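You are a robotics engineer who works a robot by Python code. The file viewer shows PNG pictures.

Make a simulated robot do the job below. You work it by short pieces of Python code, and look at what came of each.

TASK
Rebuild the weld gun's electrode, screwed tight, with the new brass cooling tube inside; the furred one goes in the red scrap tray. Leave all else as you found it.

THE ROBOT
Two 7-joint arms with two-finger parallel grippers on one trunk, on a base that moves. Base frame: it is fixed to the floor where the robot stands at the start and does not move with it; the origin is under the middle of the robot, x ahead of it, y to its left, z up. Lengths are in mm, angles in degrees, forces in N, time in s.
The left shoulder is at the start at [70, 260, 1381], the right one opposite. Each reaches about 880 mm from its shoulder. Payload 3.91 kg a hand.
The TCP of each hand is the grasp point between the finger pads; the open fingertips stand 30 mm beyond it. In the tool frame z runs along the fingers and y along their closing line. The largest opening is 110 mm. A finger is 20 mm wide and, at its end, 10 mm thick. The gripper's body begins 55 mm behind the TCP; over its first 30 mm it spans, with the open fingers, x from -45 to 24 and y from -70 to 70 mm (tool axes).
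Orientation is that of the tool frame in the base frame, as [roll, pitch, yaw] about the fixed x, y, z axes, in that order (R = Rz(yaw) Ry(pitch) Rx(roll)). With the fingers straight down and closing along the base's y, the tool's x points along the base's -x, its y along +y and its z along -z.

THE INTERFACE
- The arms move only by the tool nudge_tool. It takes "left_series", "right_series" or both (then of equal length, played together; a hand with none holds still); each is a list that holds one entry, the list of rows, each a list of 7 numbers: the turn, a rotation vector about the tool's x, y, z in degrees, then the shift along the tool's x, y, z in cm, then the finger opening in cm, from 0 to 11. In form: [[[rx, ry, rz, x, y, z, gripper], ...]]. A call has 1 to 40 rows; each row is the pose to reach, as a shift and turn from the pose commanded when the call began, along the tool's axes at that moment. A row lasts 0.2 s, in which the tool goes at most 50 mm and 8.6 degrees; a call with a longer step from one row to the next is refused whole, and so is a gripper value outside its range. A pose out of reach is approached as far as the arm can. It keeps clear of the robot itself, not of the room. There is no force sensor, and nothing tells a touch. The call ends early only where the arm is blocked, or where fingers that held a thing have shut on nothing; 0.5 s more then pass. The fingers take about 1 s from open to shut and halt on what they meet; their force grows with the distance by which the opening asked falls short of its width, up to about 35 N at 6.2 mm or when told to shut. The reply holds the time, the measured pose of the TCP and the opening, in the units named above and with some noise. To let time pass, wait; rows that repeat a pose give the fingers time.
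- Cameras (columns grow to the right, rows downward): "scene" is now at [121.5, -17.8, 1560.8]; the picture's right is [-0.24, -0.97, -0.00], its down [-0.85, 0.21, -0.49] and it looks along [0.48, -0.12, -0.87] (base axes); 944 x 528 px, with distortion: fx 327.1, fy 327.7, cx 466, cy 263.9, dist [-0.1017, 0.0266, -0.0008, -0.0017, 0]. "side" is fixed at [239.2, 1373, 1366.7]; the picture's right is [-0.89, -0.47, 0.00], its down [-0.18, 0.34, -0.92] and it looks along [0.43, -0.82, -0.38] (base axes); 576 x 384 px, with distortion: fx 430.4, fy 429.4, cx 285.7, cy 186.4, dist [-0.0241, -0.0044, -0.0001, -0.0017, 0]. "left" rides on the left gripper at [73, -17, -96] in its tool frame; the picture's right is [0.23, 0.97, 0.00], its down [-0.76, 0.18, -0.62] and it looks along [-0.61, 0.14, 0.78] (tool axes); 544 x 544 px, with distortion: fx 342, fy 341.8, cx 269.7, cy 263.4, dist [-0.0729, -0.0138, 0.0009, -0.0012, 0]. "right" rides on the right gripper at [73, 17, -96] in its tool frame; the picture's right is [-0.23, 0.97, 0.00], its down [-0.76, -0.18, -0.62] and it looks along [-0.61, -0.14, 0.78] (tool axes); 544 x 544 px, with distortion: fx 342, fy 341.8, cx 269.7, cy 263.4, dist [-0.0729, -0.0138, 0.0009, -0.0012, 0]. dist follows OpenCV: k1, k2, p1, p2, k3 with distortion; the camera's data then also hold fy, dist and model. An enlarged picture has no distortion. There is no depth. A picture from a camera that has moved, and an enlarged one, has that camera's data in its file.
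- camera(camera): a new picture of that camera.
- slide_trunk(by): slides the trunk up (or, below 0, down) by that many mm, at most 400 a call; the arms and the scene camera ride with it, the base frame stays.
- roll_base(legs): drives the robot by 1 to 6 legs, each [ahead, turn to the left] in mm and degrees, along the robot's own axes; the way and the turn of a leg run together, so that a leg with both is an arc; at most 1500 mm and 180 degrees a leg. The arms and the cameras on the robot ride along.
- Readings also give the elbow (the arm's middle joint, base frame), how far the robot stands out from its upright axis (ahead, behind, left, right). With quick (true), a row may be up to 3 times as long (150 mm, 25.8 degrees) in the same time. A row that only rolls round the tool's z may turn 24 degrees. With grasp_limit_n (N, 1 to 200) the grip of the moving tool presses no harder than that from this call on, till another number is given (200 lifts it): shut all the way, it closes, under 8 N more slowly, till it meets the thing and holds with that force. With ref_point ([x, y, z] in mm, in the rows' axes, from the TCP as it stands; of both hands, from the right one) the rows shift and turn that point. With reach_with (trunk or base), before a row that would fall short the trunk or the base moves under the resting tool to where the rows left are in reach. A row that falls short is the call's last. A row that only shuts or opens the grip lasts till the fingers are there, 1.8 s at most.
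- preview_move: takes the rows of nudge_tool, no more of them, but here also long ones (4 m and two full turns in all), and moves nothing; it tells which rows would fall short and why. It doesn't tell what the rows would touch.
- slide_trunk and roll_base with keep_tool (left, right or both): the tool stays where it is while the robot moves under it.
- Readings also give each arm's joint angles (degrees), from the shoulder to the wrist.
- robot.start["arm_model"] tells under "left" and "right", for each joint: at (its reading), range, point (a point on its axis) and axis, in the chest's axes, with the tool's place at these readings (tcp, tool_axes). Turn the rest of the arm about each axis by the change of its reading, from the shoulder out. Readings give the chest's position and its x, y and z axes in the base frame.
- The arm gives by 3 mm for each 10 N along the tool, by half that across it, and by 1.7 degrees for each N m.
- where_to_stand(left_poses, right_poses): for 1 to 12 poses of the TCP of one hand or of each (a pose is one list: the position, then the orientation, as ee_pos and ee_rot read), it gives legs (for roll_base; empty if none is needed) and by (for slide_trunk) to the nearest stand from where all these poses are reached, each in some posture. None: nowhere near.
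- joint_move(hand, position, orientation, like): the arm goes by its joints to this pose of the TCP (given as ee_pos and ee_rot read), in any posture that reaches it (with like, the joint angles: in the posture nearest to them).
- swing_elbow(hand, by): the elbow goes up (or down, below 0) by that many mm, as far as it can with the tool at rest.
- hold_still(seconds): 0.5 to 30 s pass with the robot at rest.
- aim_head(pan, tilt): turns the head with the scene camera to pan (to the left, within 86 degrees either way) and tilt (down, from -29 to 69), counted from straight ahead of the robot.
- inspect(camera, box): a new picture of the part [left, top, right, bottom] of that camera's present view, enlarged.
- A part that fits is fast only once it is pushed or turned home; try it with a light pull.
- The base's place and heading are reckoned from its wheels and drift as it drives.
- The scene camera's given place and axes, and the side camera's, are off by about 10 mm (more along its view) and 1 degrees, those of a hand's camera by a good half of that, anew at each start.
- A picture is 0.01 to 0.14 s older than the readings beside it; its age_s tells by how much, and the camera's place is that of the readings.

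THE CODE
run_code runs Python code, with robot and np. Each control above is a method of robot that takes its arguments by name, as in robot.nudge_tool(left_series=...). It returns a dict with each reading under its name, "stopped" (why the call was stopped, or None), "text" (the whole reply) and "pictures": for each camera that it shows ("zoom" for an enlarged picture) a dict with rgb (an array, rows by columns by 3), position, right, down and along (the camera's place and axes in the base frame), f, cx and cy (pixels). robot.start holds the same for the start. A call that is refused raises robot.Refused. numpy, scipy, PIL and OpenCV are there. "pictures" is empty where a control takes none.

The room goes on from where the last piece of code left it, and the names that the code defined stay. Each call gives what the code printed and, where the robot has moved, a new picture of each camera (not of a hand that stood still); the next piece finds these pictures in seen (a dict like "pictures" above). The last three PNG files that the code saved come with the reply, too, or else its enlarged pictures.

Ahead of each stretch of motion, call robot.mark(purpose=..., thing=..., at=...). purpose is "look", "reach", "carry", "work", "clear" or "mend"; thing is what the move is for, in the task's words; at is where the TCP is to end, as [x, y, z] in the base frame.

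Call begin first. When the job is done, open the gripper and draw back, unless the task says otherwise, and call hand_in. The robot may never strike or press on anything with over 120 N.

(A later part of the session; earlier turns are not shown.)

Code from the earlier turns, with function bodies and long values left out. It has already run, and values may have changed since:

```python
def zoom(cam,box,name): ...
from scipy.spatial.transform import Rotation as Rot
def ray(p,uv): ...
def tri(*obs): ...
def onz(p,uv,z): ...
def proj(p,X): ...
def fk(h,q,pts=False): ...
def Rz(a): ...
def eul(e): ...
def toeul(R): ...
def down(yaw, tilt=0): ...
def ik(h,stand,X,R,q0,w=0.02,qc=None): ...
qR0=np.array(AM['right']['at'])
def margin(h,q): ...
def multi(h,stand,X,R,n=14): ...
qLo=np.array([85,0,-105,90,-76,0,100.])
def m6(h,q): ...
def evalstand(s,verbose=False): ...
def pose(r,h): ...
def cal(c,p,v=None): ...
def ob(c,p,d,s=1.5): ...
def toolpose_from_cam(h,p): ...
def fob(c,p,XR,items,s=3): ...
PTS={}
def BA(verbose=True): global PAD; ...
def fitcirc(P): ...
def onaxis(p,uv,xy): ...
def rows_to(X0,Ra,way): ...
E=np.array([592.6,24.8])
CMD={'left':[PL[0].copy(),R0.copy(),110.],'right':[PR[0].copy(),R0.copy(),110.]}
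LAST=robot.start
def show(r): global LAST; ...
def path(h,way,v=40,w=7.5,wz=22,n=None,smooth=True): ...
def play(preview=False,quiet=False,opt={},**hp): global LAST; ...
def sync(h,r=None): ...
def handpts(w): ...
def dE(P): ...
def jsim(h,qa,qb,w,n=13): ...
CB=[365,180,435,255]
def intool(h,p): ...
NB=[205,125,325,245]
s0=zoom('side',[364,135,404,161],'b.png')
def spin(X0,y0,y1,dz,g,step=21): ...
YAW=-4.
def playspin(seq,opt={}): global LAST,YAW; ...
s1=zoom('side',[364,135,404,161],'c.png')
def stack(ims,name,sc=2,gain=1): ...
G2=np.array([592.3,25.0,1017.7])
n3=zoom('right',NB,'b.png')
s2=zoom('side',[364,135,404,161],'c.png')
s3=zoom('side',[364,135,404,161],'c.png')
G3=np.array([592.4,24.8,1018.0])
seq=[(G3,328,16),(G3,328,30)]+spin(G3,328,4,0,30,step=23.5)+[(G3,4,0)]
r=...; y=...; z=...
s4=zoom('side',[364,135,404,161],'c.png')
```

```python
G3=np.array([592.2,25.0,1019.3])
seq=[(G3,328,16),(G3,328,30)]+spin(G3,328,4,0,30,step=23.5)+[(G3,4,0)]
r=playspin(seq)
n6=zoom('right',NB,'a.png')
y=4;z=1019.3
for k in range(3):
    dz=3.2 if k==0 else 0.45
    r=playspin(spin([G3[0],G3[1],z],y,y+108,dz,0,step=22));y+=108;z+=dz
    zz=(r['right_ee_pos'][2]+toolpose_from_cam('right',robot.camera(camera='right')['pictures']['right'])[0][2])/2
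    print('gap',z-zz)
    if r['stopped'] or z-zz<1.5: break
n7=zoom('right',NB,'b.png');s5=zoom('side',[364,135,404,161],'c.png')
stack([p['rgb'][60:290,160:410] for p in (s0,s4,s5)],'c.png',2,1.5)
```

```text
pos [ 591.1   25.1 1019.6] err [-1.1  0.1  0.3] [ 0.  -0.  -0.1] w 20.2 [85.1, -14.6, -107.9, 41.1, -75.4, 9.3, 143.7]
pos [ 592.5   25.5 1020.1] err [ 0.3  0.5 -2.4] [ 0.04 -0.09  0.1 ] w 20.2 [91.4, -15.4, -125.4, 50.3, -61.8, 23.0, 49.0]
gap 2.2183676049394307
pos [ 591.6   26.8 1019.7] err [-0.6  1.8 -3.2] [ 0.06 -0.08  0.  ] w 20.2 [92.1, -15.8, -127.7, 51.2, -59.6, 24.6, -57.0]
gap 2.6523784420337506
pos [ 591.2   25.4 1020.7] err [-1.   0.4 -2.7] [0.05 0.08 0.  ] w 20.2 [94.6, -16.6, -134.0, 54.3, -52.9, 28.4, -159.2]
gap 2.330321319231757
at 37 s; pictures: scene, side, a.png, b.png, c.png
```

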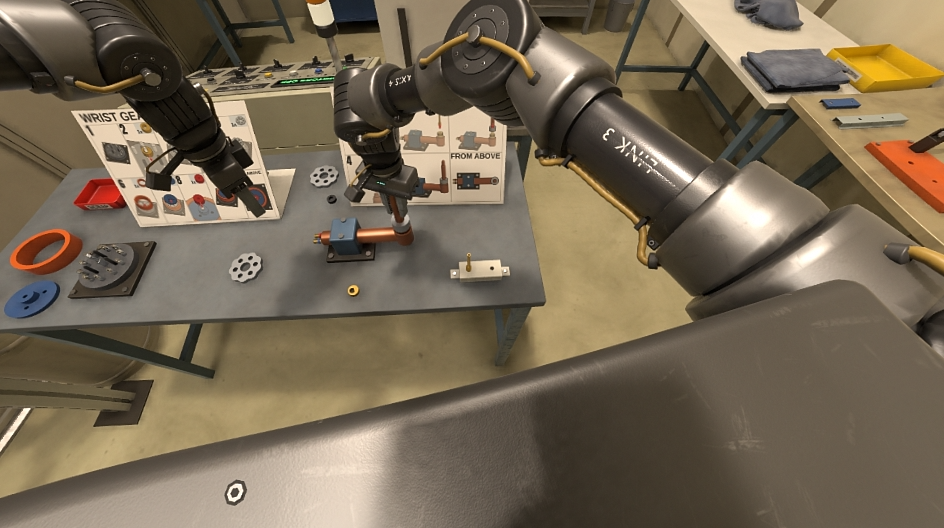

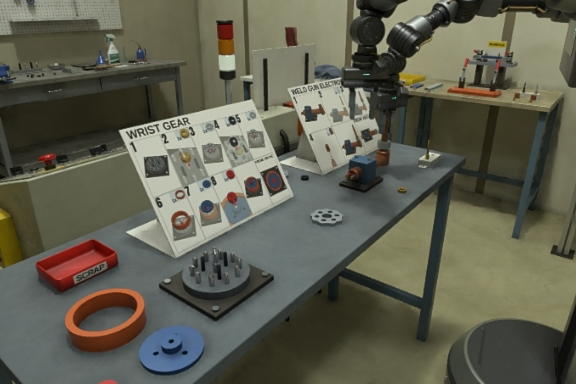

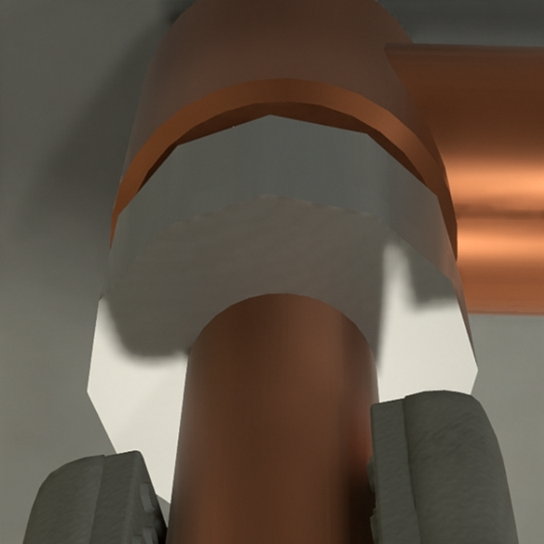

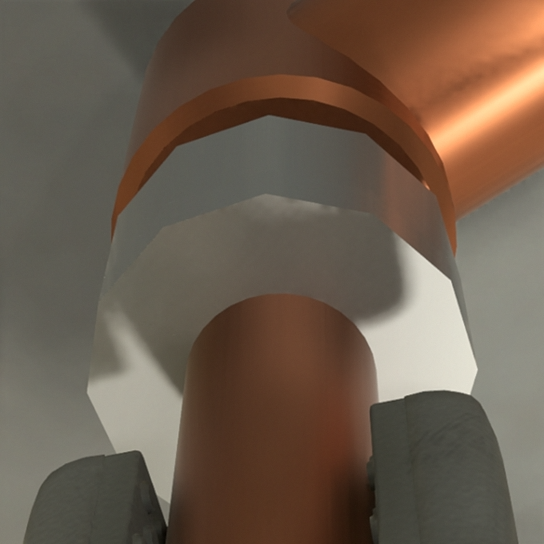

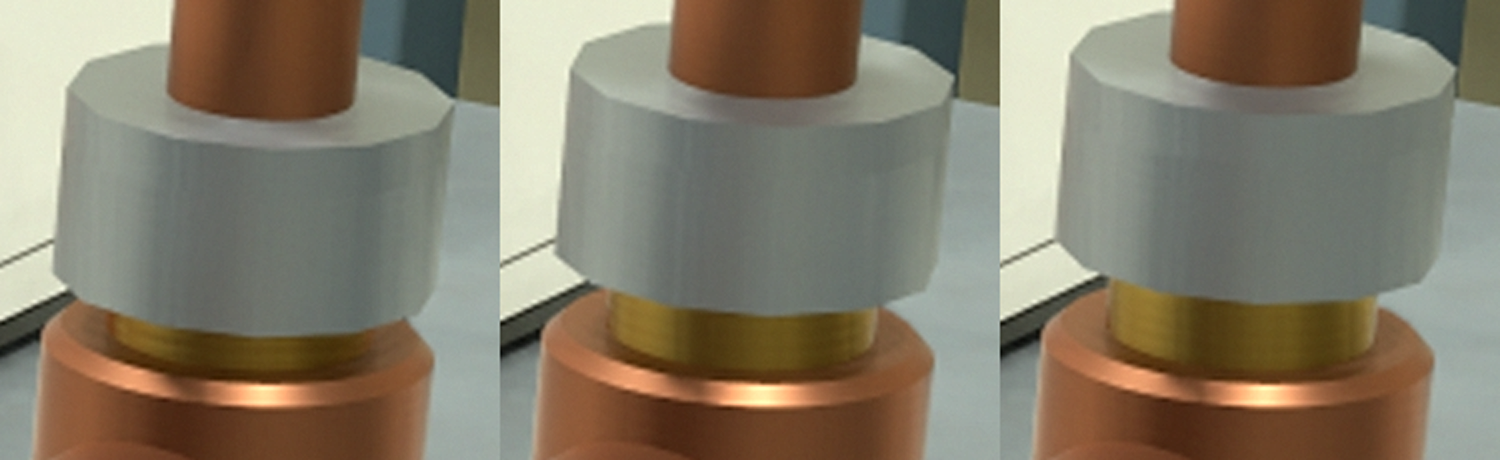

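```python
def stroke_out(z):
    G3=np.array([592.2,25.0,z])
    seq=[(G3,YAW,16),(G3,YAW,30)]+spin(G3,YAW,4,0,30,step=23.5)+[(G3,4,0)]
    r=playspin(seq)
    na=zoom('right',NB,'a.png')
    y=4
    for k in range(3):
        dz=3.6 if k==0 else 0.45
        r=playspin(spin([G3[0],G3[1],z],y,y+108,dz,0,step=22));y+=108;z+=dz
        zz=(r['right_ee_pos'][2]+toolpose_from_cam('right',robot.camera(camera='right')['pictures']['right'])[0][2])/2
        print('gap',z-zz)
        if r['stopped'] or z-zz<1.6: break
    return na,zoom('right',NB,'b.png'),zoom('side',[364,135,404,161],'c.png')
n8,n9,s6=stroke_out(1020.4)
stack([p['rgb'][40:290,160:410] for p in (s0,s5,s6)],'c.png',2,1.5)
```

```text
pos [ 592.5   24.8 1021.6] err [ 0.3 -0.2  1.2] [ 0.01 -0.2   0.1 ] w 20.2 [85.1, -14.6, -108.5, 41.4, -74.7, 9.5, 144.1]
pos [ 592.6   24.8 1022. ] err [ 0.4 -0.2 -2. ] [0.19 0.08 0.1 ] w 20.2 [91.7, -15.6, -126.8, 50.6, -60.4, 24.1, 50.0]
gap 2.2263717568170023
pos [ 592.7   24.9 1021.7] err [ 0.5 -0.1 -2.8] [-0.27  0.17 -0.1 ] w 20.2 [93.3, -15.8, -128.1, 51.8, -59.6, 25.6, -56.5]
gap 2.506397184308753
pos [ 592.6   24.9 1022.2] err [ 0.4 -0.1 -2.7] [-0.11 -0.17  0.1 ] w 20.2 [95.3, -16.1, -132.2, 54.9, -54.7, 27.7, -160.0]
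gap 2.4124420040594714
at 46 s; pictures: scene, side, a.png, b.png, c.png
```

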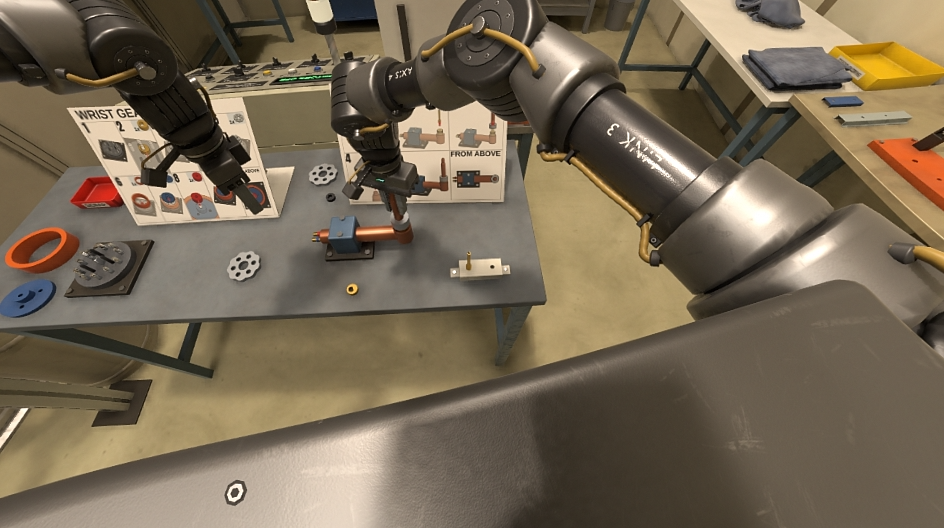

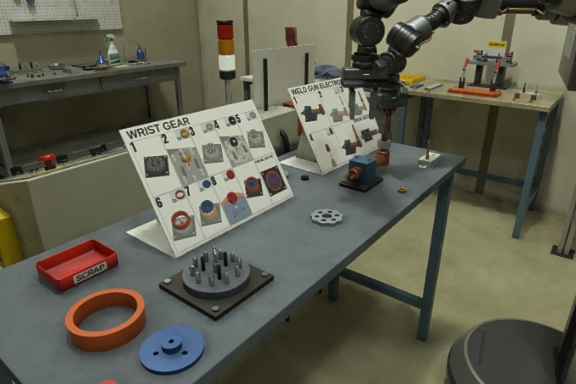

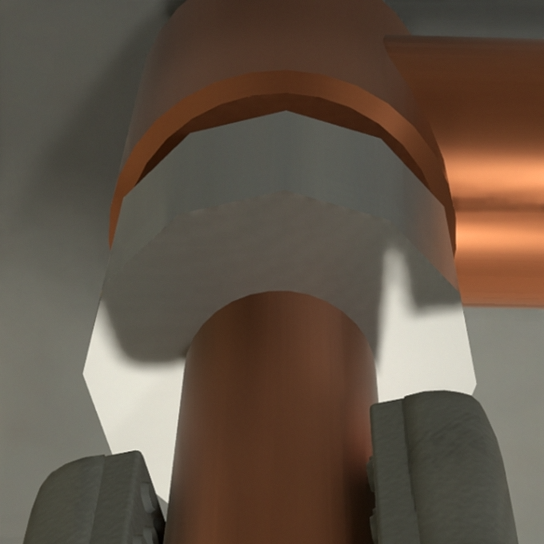

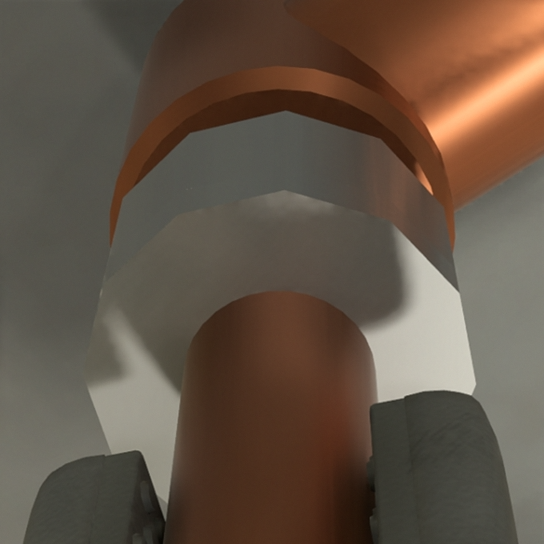

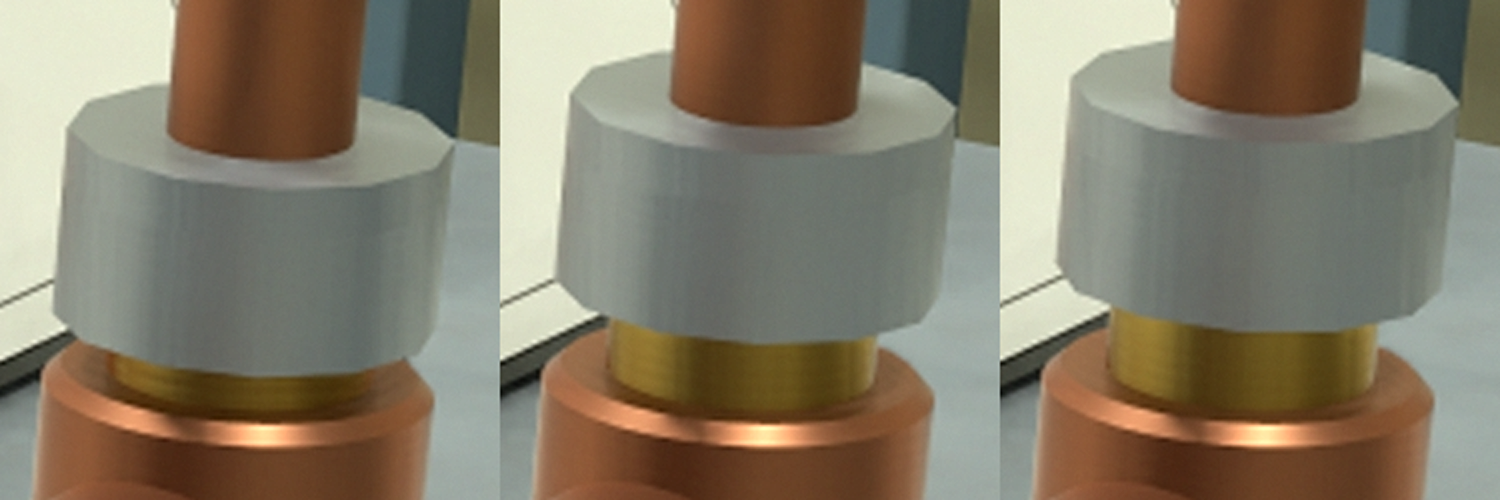

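```python
n10,n11,s7=stroke_out(1021.5)
stack([p['rgb'][40:290,160:410] for p in (s0,s6,s7)],'c.png',2,1.5)
print(YAW,LAST['chest position'])
```

```text
pos [ 593.1   24.8 1021.2] err [ 0.9 -0.2 -0.3] [-0.1  -0.01 -0.4 ] w 20.6 [86.2, -14.6, -108.3, 41.7, -75.7, 10.3, 144.5]
pos [ 590.9   25.7 1022.6] err [-1.3  0.7 -2.5] [ 0.13 -0.05  0.5 ] w 20.3 [92.6, -15.4, -125.8, 51.2, -61.5, 23.9, 49.6]
gap 2.1683350358798634
pos [ 591.8   26.2 1023.8] err [-0.4  1.2 -1.8] [-0.26  0.31  0.1 ] w 20.3 [92.8, -15.5, -125.9, 50.9, -61.9, 24.5, -58.3]
gap 1.2463967101400613
220.0 [0.7, 0.4, 1372.2]
at 53 s; pictures: scene, right, side, a.png, b.png, c.png
```

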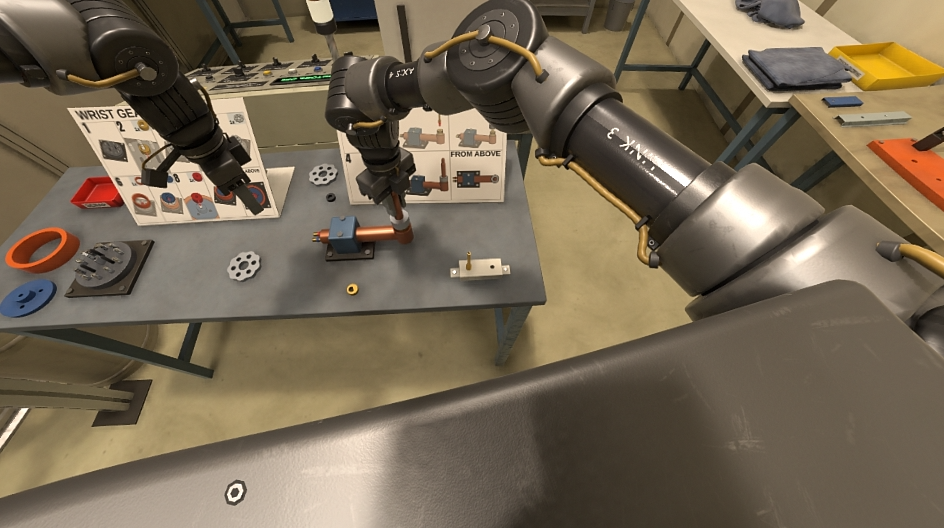

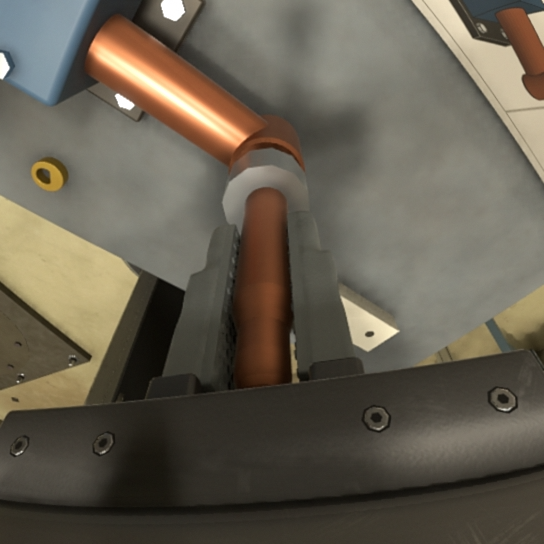

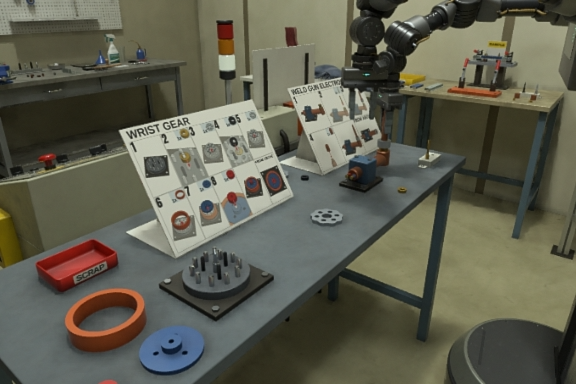

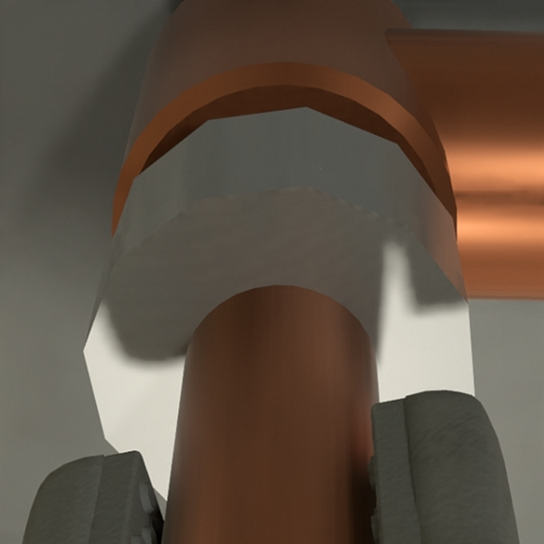

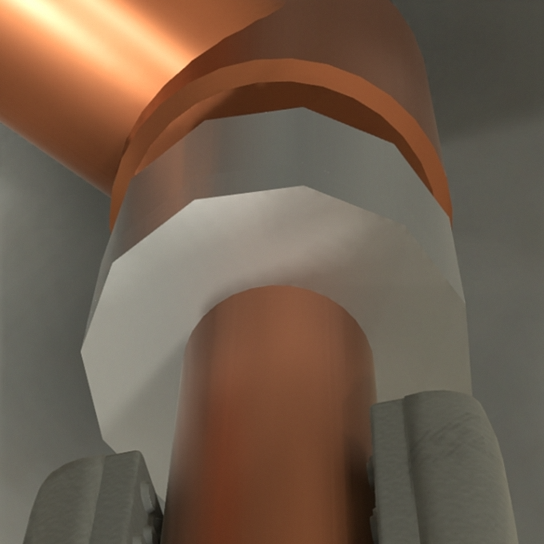

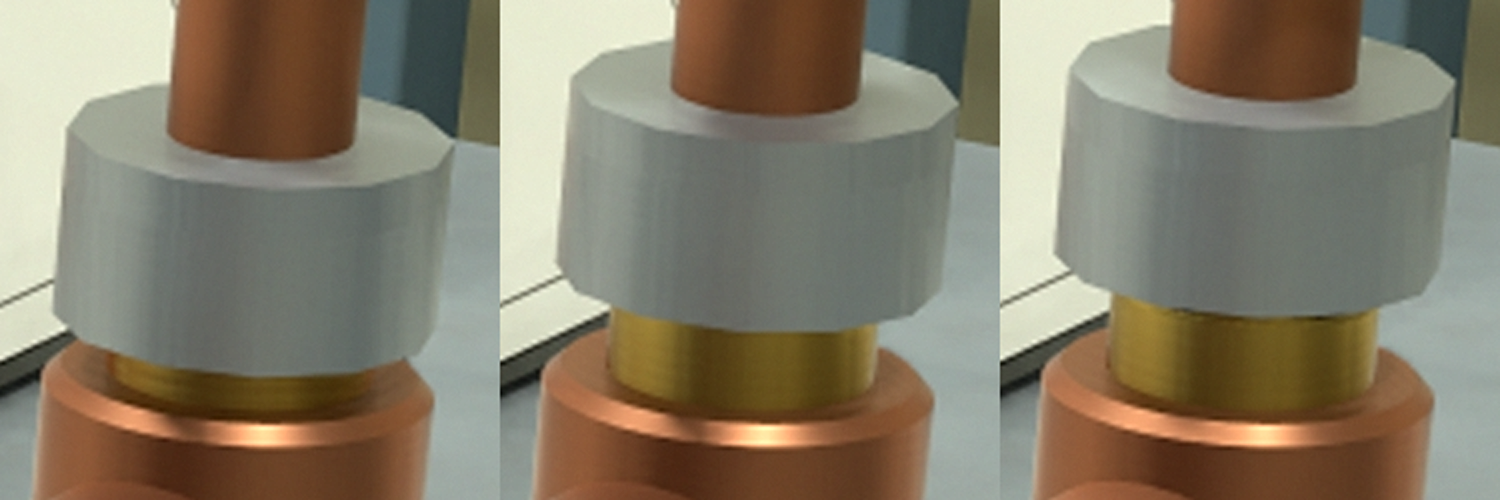

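```python
robot.mark(purpose='carry',thing='electrode shank',at=[592,25,1125])
r=playspin([(np.array([592.0,25.2,z]),220,0) for z in (1028,1032,1038,1045)])
n12=zoom('right',NB,'a.png');s8=zoom('side',[364,135,404,161],'b.png');c8=zoom('scene',CB,'c.png')
n12b=zoom('right',[195,95,345,245],'a.png')
```

```text
pos [ 591.    25.3 1045.1] err [-1.   0.1  0.1] [-0.19  0.23 -0.4 ] w 20.3 [95.2, -14.6, -124.3, 53.4, -63.2, 24.7, -57.4]
at 54 s; pictures: scene, right, side, b.png, c.png, a.png
```

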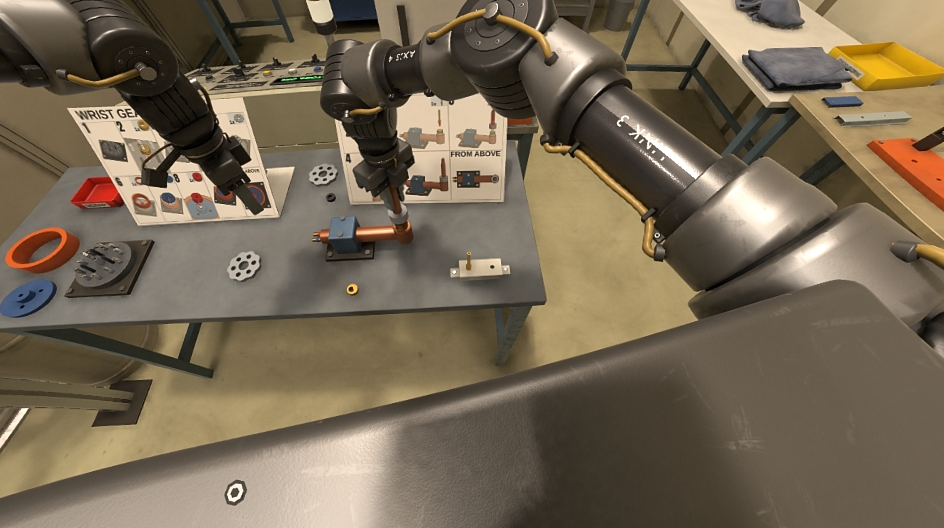

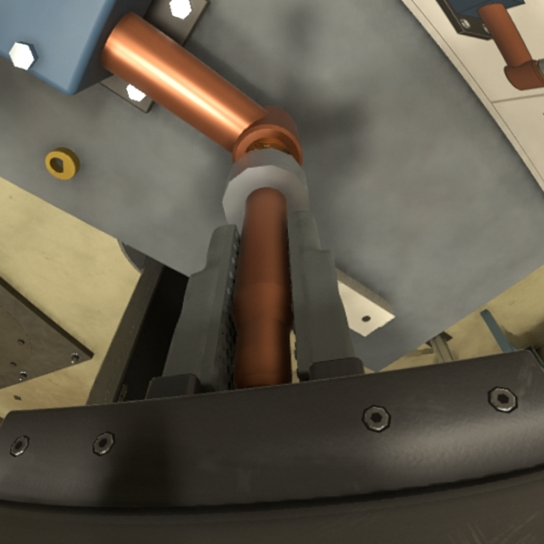

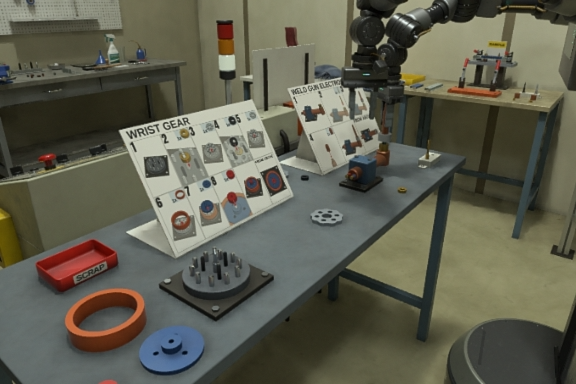

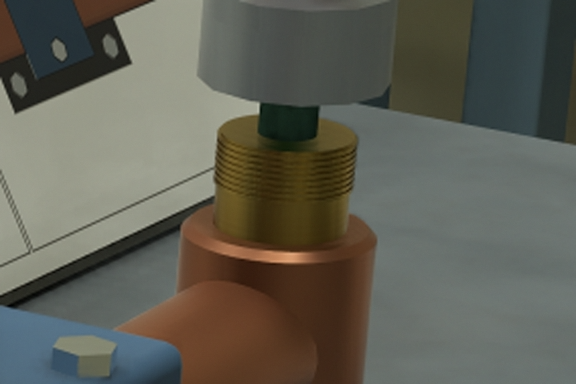

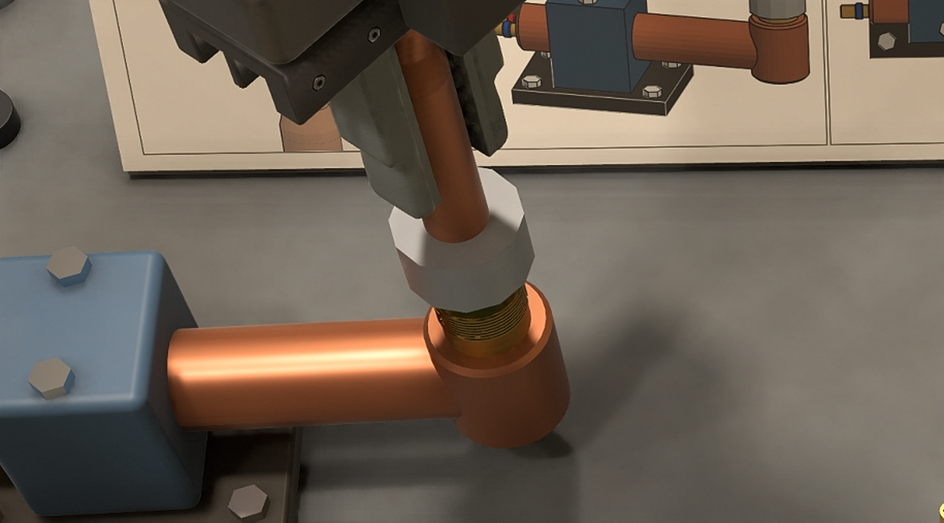

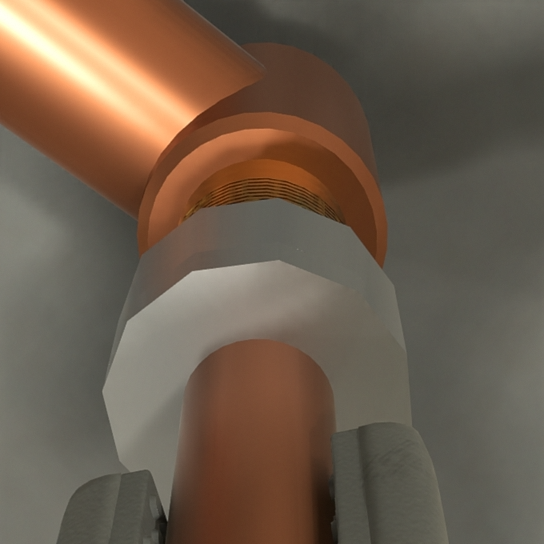

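```python
r=playspin([(np.array([592.2,25.2,z]),220,0) for z in (1058,1075,1092,1108,1118)])
n13=zoom('right',[195,65,345,215],'a.png');s9=zoom('side',[355,105,415,161],'b.png');c9=zoom('scene',[360,160,440,250],'c.png')
```

```text
pos [ 591.    25.5 1118. ] err [-1.2  0.3  0. ] [-0.13  0.15 -0.4 ] w 20.3 [103.0, -13.3, -120.5, 57.2, -67.8, 28.6, -57.1]
at 56 s; pictures: scene, right, side, a.png, b.png, c.png
```

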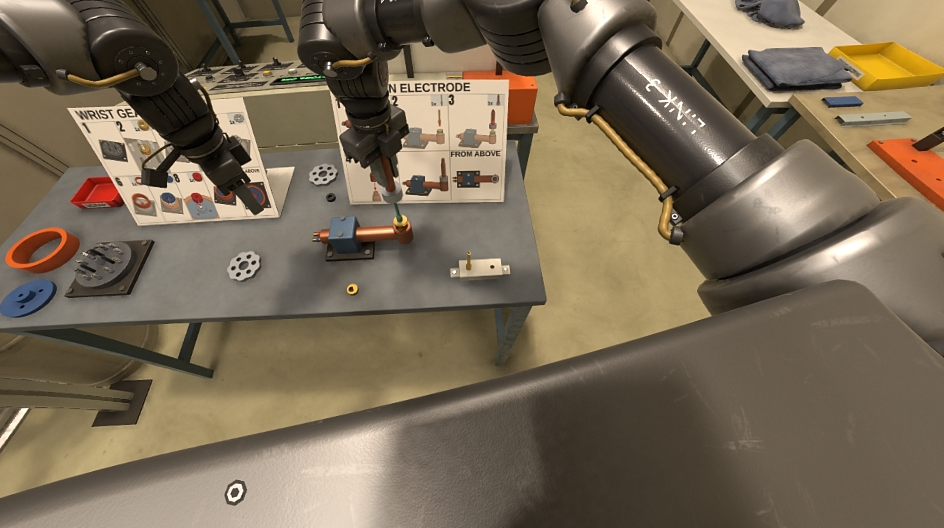

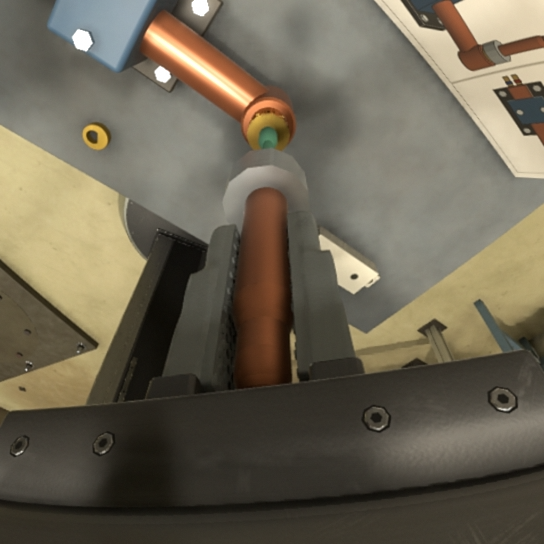

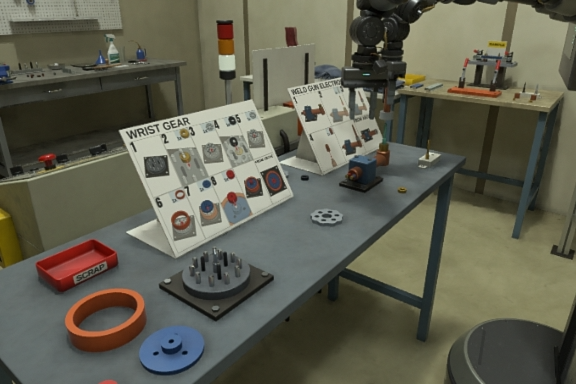

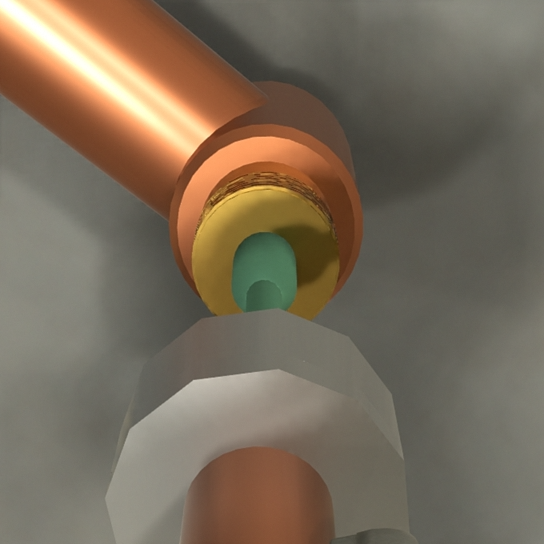

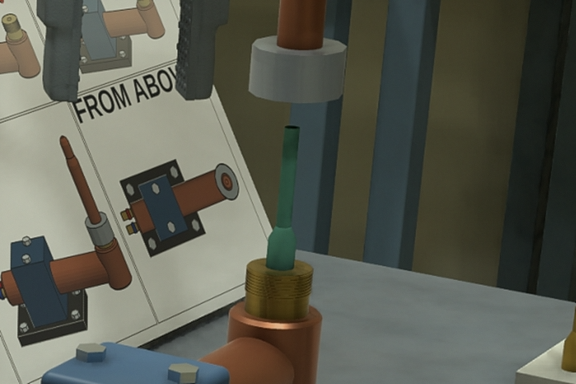

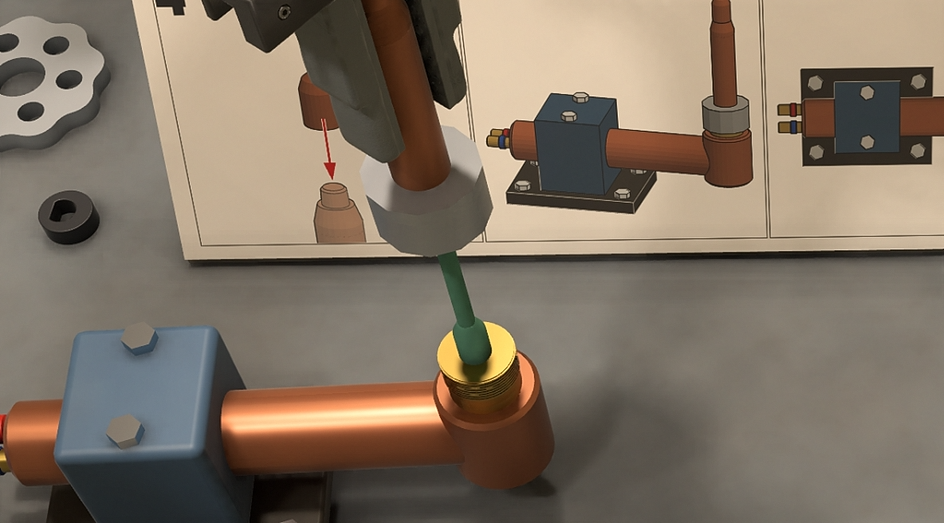

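```python
print(onaxis(cal('side',s9),(292,127),E),onaxis(cal('side',s9),(280,265),E),onaxis(cal('scene',c9),(477,352),E))
TC=(PTS['tNR']+PTS['tFL'])/2;print(TC,PTS['tNL'],PTS['tNR'],PTS['tFL'])
def tilted(az,tilt,roll):
    return down(az,tilt)@Rot.from_euler('z',-roll,degrees=True).as_matrix()
RT=tilted(30,50,-180)
for s in [(220,310,-15,1372),(220,310,-25,1372),(200,280,-20,1372),(200,280,-20,1320),(200,250,-40,1300)]:
    print(s)
    for q,P in multi('left',s,[966,884,920],RT,8): print('  ',q.round(0),round(margin('left',q)),P[3].round(0),P[4].round(0))
def evalN(s):
    th=s[2];res=[]
    for h,X,R,q0 in [('right',[592,25,1020],down(th+70),qR0),('right',[592,25,1120],down(th+70),qR0),
        ('left',[592,25,1010],down(th-70),qLo),('left',[592,25,1050],down(th-70),qLo),('left',[471,-108,940],down(th-70),qLo),('left',[471,-108,1000],down(th-70),qLo)]:
        q,e,P=ik(h,s,X,R,q0,w=0.002);res.append(round(m6(h,q)) if e<0.5 else -round(e))
    return res
for cz in (1372,1300):
  for x,y in ((220,310),(200,280),(200,250),(240,270),(260,270)):
    for th in (-40,-45,-50): print((x,y,th,cz),(Rz(th).T@[592-x,25-y,0])[:2].round(0),evalN((x,y,th,cz)))
```

```text
(np.float64(1023.2), np.float64(-0.34)) (np.float64(955.9), np.float64(-0.57)) (np.float64(953.8), np.float64(-0.3))
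[982.62 894.93 889.93] [949.4  964.57 890.16] [925.41 842.36 889.49] [1039.82  947.51  890.36]
(220, 310, -15, 1372)
   [ 56.  60. -97.  52. -11. -25. -55.] 50 [ 607.  798. 1246.] [ 790.  813. 1102.]
   [ 48.  13.  82.  52.  11. -33. 120.] 36 [ 648.  586. 1134.] [ 803.  748. 1068.]
   [ 61.  15. 109.  52.  12. -28.  87.] 38 [ 686.  588. 1192.] [ 814.  755. 1088.]
   [ 33.  57. -50.  52. -12. -29. -85.] 50 [ 570.  800. 1194.] [ 778.  819. 1088.]
(220, 310, -25, 1372)
   [  5.  65. -24.  59. -11. -29. -82.] 57 [ 575.  804. 1203.] [ 779.  819. 1090.]
   [   0.   57.   -2.   59.  -12.  -32. -101.] 57 [ 555.  789. 1163.] [ 772.  818. 1078.]
   [   5.   39.   31.   59.  -10.  -38. -142.] 30 [ 547.  720. 1091.] [ 764.  801. 1053.]
   [ 53.  22. 106.  59.  11. -37.  99.] 41 [ 705.  558. 1159.] [ 818.  745. 1076.]
   [ 62.  26. 122.  59.  12. -34.  76.] 25 [ 730.  572. 1205.] [ 824.  753. 1091.]
(200, 280, -20, 1372)
   [  21.   52.  -11.   42.  -13.  -25. -113.] 40 [ 564.  737. 1161.] [ 771.  807. 1077.]
   [ 35.  27.  63.  43.   3. -34. 154.] 18 [ 608.  617. 1114.] [ 785.  758. 1054.]
   [ 45.  25.  83.  42.   9. -31. 125.] 40 [ 641.  594. 1141.] [ 800.  750. 1067.]
   [ 44.  62. -81.  42. -10. -17. -62.] 40 [ 600.  753. 1231.] [ 787.  803. 1098.]
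   [ 51.  62. -98.  42.  -8. -15. -52.] 40 [ 611.  749. 1242.] [ 789.  801. 1100.]
   [  20.   44.   12.   42.  -11.  -29. -137.] 35 [ 561.  710. 1131.] [ 767.  799. 1064.]
(200, 280, -20, 1320)
   [ 81.  36. 143.  54.  14. -21.  38.] 4 [ 706.  626. 1251.] [ 812.  776. 1105.]
   [  62.   69. -103.   54.  -13.  -20.  -51.] 44 [ 602.  777. 1237.] [ 790.  806. 1102.]
   [  17.   56.   -5.   54.  -19.  -33. -109.] 52 [ 547.  763. 1124.] [ 769.  817. 1073.]
   [ 29.  66. -43.  54. -18. -26. -81.] 52 [ 566.  784. 1181.] [ 780.  815. 1091.]
   [ 34.  26.  58.  55.   4. -44. 159.] 13 [ 603.  610. 1054.] [ 785.  757. 1039.]
   [ 48.  22.  80.  54.  14. -40. 122.] 45 [ 653.  571. 1096.] [ 807.  743. 1060.]
(200, 250, -40, 1300)
   [ -35.   57.   48.   53.  -24.  -23. -106.] 31 [ 565.  714. 1134.] [ 774.  806. 1082.]
   [ 42.  47. 114.  54.  18. -46.  98.] 33 [ 726.  534. 1114.] [ 828.  740. 1070.]
   [158.  90. 122.  55.   8. -12. -22.] 12 [ 669.  691. 1271.] [ 795.  792. 1102.]
   [  35.   90. -114.   55.    8.  -12.  -23.] 33 [ 668.  691. 1271.] [ 794.  792. 1102.]
(220, 310, -40, 1372) [468.  21.] [17, 16, 17, 15, -19, -15]
(220, 310, -45, 1372) [465.  62.] [11, 12, 18, 8, 1, 2]
(220, 310, -50, 1372) [457. 102.] [5, 6, 15, 14, 8, 8]
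(200, 280, -40, 1372) [464.  57.] [13, 13, 12, 17, 1, 2]
(200, 280, -45, 1372) [457.  97.] [6, 7, 9, 11, 7, 9]
(200, 280, -50, 1372) [447. 136.] [0, 1, 14, 18, 14, 14]
(200, 250, -40, 1372) [445.  80.] [9, 10, 20, 18, 5, 6]
(200, 250, -45, 1372) [436. 118.] [3, 4, 14, 19, 11, 11]
(200, 250, -50, 1372) [424. 156.] [-6, -4, 18, 18, 13, 16]
(240, 270, -40, 1372) [427.  39.] [15, 16, 17, 19, 0, 0]
(240, 270, -45, 1372) [422.  76.] [9, 10, 18, 21, 5, 5]
(240, 270, -50, 1372) [414. 112.] [4, 5, 18, 20, 11, 11]
(260, 270, -40, 1372) [412.  26.] [16, 17, 17, 20, -6, -5]
(260, 270, -45, 1372) [408.  62.] [11, 12, 18, 19, 3, 3]
(260, 270, -50, 1372) [401.  97.] [6, 7, 13, 19, 8, 8]
(220, 310, -40, 1300) [468.  21.] [10, 18, 16, 15, -14, -12]
(220, 310, -45, 1300) [465.  62.] [12, 13, 18, 21, 2, 3]
(220, 310, -50, 1300) [457. 102.] [6, 7, 13, 19, 8, 9]
(200, 280, -40, 1300) [464.  57.] [13, 14, 21, 20, 2, 2]
(200, 280, -45, 1300) [457.  97.] [7, 8, 17, 20, 8, 9]
(200, 280, -50, 1300) [447. 136.] [1, 2, 17, 17, 14, 12]
(200, 250, -40, 1300) [445.  80.] [9, 11, 18, 19, 6, 6]
(200, 250, -45, 1300) [436. 118.] [4, 5, 13, 18, 11, 11]
(200, 250, -50, 1300) [424. 156.] [-4, -2, 20, 18, 14, 16]
(240, 270, -40, 1300) [427.  39.] [16, 17, 19, 21, 0, 0]
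(240, 270, -45, 1300) [422.  76.] [10, 12, 19, 21, 5, 6]
(240, 270, -50, 1300) [414. 112.] [5, 6, 21, 20, 11, 11]
(260, 270, -40, 1300) [412.  26.] [17, 19, 12, 19, -5, -4]
(260, 270, -45, 1300) [408.  62.] [12, 14, 20, 22, 3, 4]
(260, 270, -50, 1300) [401.  97.] [7, 8, 19, 19, 9, 9]
at 56 s; pictures: none, as the robot has not moved
```

```python
pr_=robot.camera(camera='right')['pictures']['right'];ps_=robot.camera(camera='scene')['pictures']['scene'];pl_=robot.camera(camera='left')['pictures']['left']
for uv in [(97,347),(0,285),(0,382),(0,135),(0,405),(90,400),(432,328),(120,210)]: print('R',uv,onz(cal('right',pr_),uv,0).round(0))
for uv in [(153,381),(140,424),(95,426),(0,470),(0,495),(100,470),(200,443),(30,410)]: print('S',uv,onz(cal('scene',ps_),uv,0).round(0))
zoom('right',[0,170,240,410],'a.png');zoom('scene',[0,340,280,500],'b.png')
```

```text
R (97, 347) [-1201.   231.     0.]
R (0, 285) [-938.  773.    0.]
R (0, 382) [-1976.   806.     0.]
R (0, 135) [-105.  783.    0.]
R (0, 405) [-2358.   825.     0.]
R (90, 400) [-1857.   186.     0.]
R (432, 328) [ -196. -1376.     0.]
R (120, 210) [-224.  292.    0.]
S (153, 381) [ 681. 1417.    0.]
S (140, 424) [ 490. 1438.    0.]
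S (95, 426) [ 527. 1642.    0.]
S (0, 470) [ 445. 1944.    0.]
S (0, 495) [ 349. 1895.    0.]
S (100, 470) [ 336. 1562.    0.]
S (200, 443) [ 350. 1144.    0.]
S (30, 410) [ 674. 1952.    0.]
at 56 s; pictures: a.png, b.png
```

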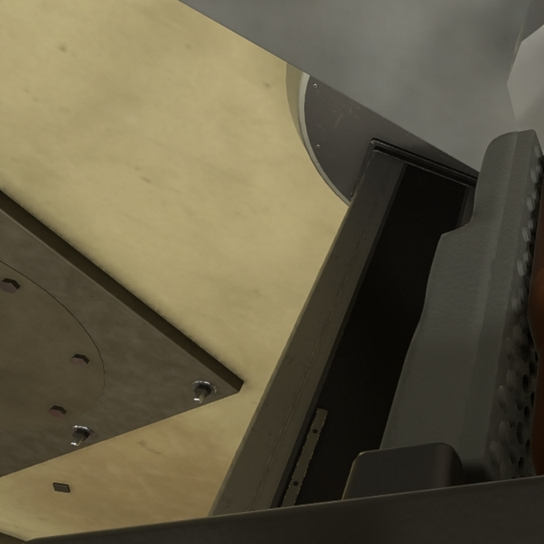

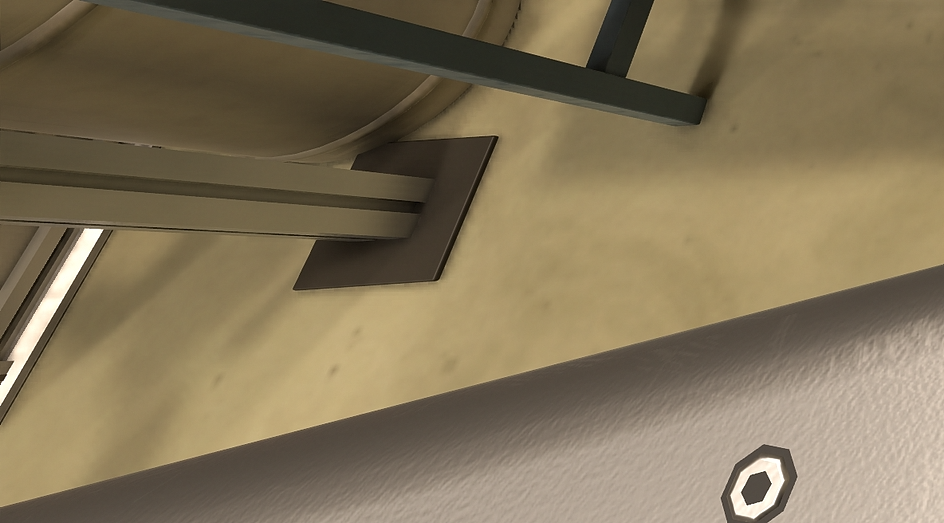

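```python
E=np.array([592.2,25.0])
pr=path('right',[([560,-120,1122],down(240),0),([450,-290,1122],down(265),0)],n=11)
pl=path('left',[([591,150,1110],down(-75),34),([592,45,1078],down(-88),28,25),([E[0],E[1],1063],down(-90),26,15)],n=11)
kw=dict(left_series=rows_to(*CMD['left'][:2],pl),right_series=rows_to(*CMD['right'][:2],pr))
pv=robot.preview_move(**kw)['text'];print(pv)
print(max(np.linalg.norm(np.diff([p[0] for p in pr],axis=0),axis=1)),max(np.linalg.norm(np.diff([p[0] for p in pl],axis=0),axis=1)))
if 'every row' in pv:
    robot.mark(purpose='reach',thing='furred cooling tube',at=[E[0],E[1],1014])
    r=play(left=pl,right=pr);YAW=265.
    l1=zoom('left',[195,65,365,235],'a.png');sl1=zoom('side',[355,105,415,161],'b.png');cl1=zoom('scene',[360,160,440,250],'c.png')
```

```text
every row is in reach
33.53793483939524 36.48486813986769
stopped: None
t: 58.9
left_ee_pos: [592.3, 25.0, 1063.0]
left_ee_rot: [180.0, 0.1, 89.9]
left_width: 25.4
left_joint angles: [97.7, -5.3, -119.9, 64.5, -64.9, 19.8, 72.1]
left_elbow: [442.3, 200.5, 1403.9]
right_ee_pos: [449.3, -289.6, 1123.1]
right_ee_rot: [179.9, -0.1, 84.9]
right_width: 20.3
right_joint angles: [114.4, 40.3, -124.4, 122.5, -65.0, 6.1, -96.9]
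right_elbow: [352.5, -484.6, 1485.5]
left joints allow a turn about the tool's z of: [260.0, -110.0]
right joints allow a turn about the tool's z of: [270.0, -70.0]
robot x, y, heading: [-2.3, 2.4, -0.1]
chest position: [0.0, 0.6, 1373.7]
left err [ 0.1 -0.   0. ] [-0.1  0.  -0.1] w 25.4 j7 72.1
right err [-0.7  0.4  1.1] [ 0.09 -0.11 -0.1 ] w 20.3 j7 -96.9
at 59 s; pictures: scene, right, left, side, a.png, b.png, c.png
```

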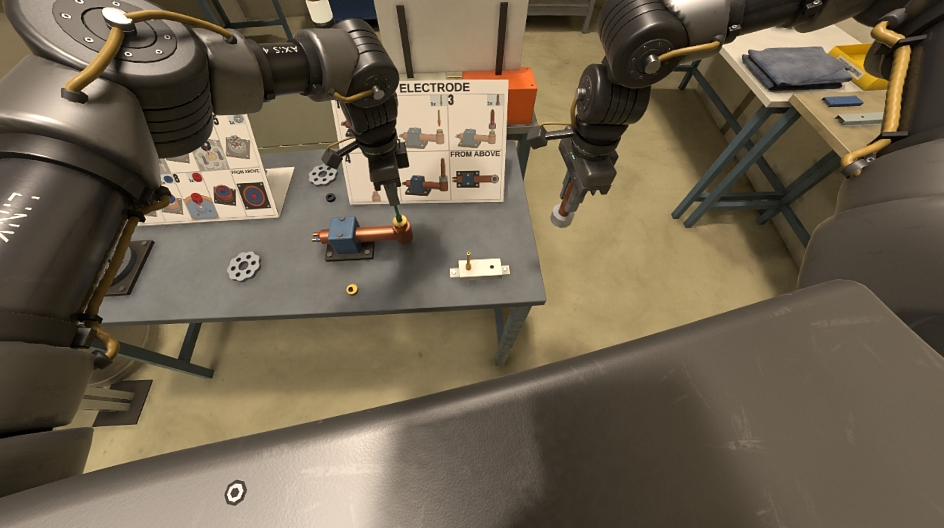

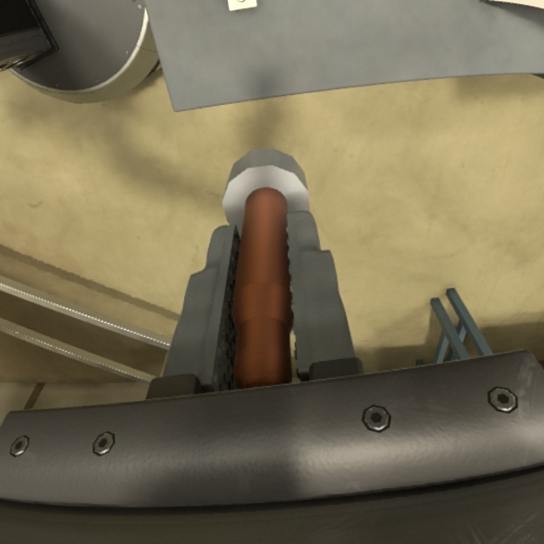

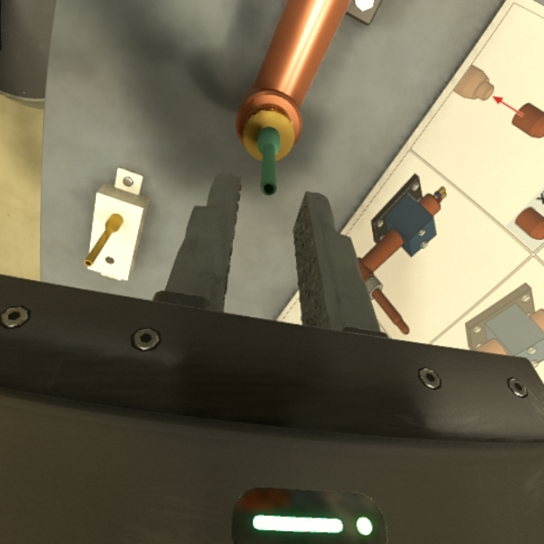

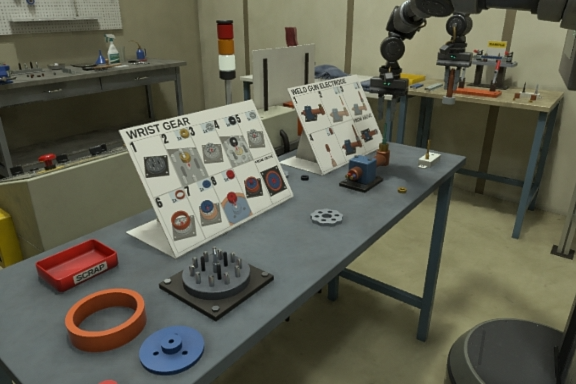

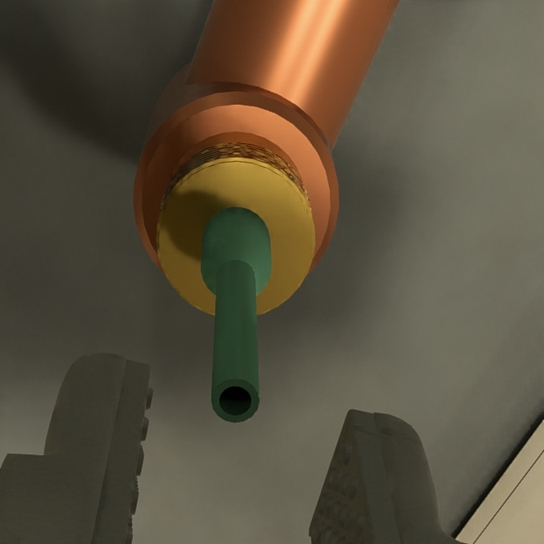

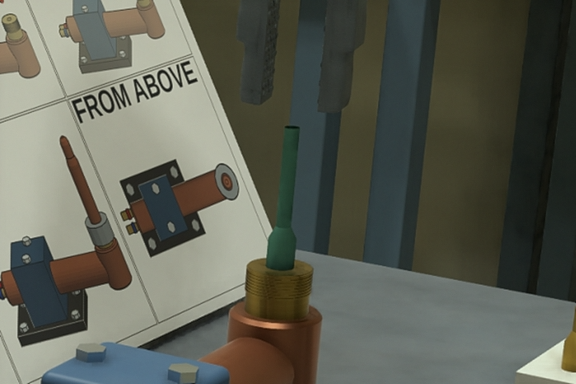

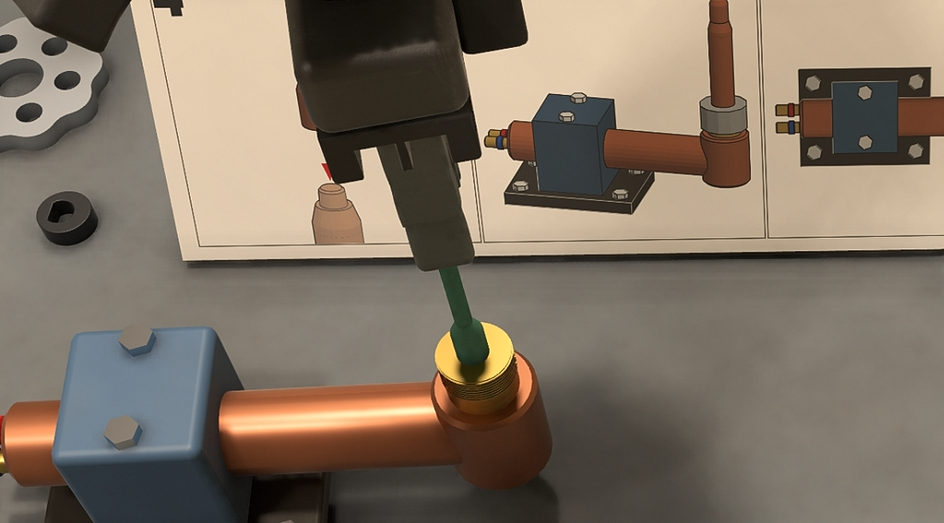

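```python
t=intool('left',l1)
for z in (38,39,40,41): print(z,onz(t,(235,400),z),onz(t,(236.5,239),z+68.3),fitcirc([onz(t,v,z+68.3) for v in [(158,238),(315,238),(236,160),(180,293),(292,294),(183,182),(291,185)]])[:2])
l1b=zoom('left',[70,160,190,290],'a.png')
```

```text
38 [ 3.27 -0.8  38.  ] [  3.08  -0.49 106.3 ] (array([ 2.34, -0.36]), np.float64(15.008671495571972))
39 [ 2.79 -0.69 39.  ] [  2.75  -0.42 107.3 ] (array([ 2.01, -0.29]), np.float64(15.082220884552513))
40 [ 2.3  -0.58 40.  ] [  2.43  -0.34 108.3 ] (array([ 1.69, -0.21]), np.float64(15.15577027353306))
41 [ 1.81 -0.46 41.  ] [  2.1   -0.26 109.3 ] (array([ 1.36, -0.13]), np.float64(15.2293196625136))
at 59 s; pictures: a.png
```

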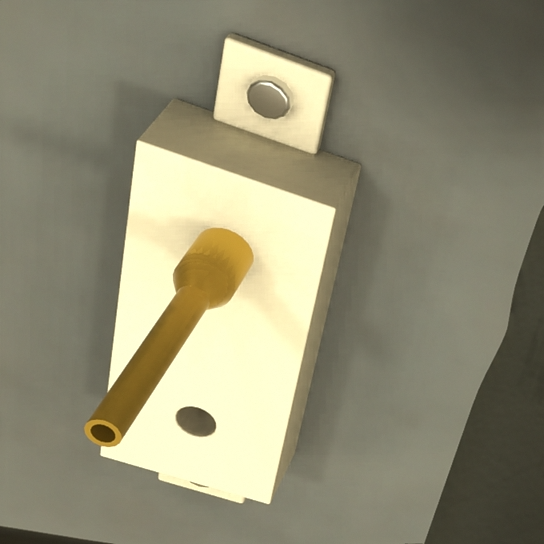

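```python
GL=np.array([E[0]-0.4,E[1]+1.5,1014])
r=play(left=path('left',[(GL+[0,0,12],down(-90),20,20),(GL,down(-90),18,12)])+[(GL,down(-90),0)],quiet=True)
LB=[200,110,340,250]
l2=zoom('left',LB,'a.png');print(toolpose_from_cam('left',l2)[0])
robot.mark(purpose='work',thing='furred cooling tube',at=(GL+[0,0,30]).tolist())
r=play(left=[(GL+[0,0,z],down(-90),0) for z in (3,7,12,20,30)],quiet=True)
l3=zoom('left',LB,'b.png');sl3=zoom('side',[355,105,415,161],'c.png');cl3=zoom('scene',CB,'d.png')
l3=zoom('left',LB,'b.png');stack([l2['rgb'],l3['rgb']],'b.png',1.5)
```

```text
left err [ 0.1 -0.5 -0.4] [ 0.   0.1 -0.1] w 5.9 j7 71.8
[ 592.76   24.34 1013.46]
left err [-0.1 -0.7 -0.6] [ 0.   0.1 -0.1] w 5.9 j7 72.4
at 62 s; pictures: scene, left, side, c.png, d.png, b.png
```

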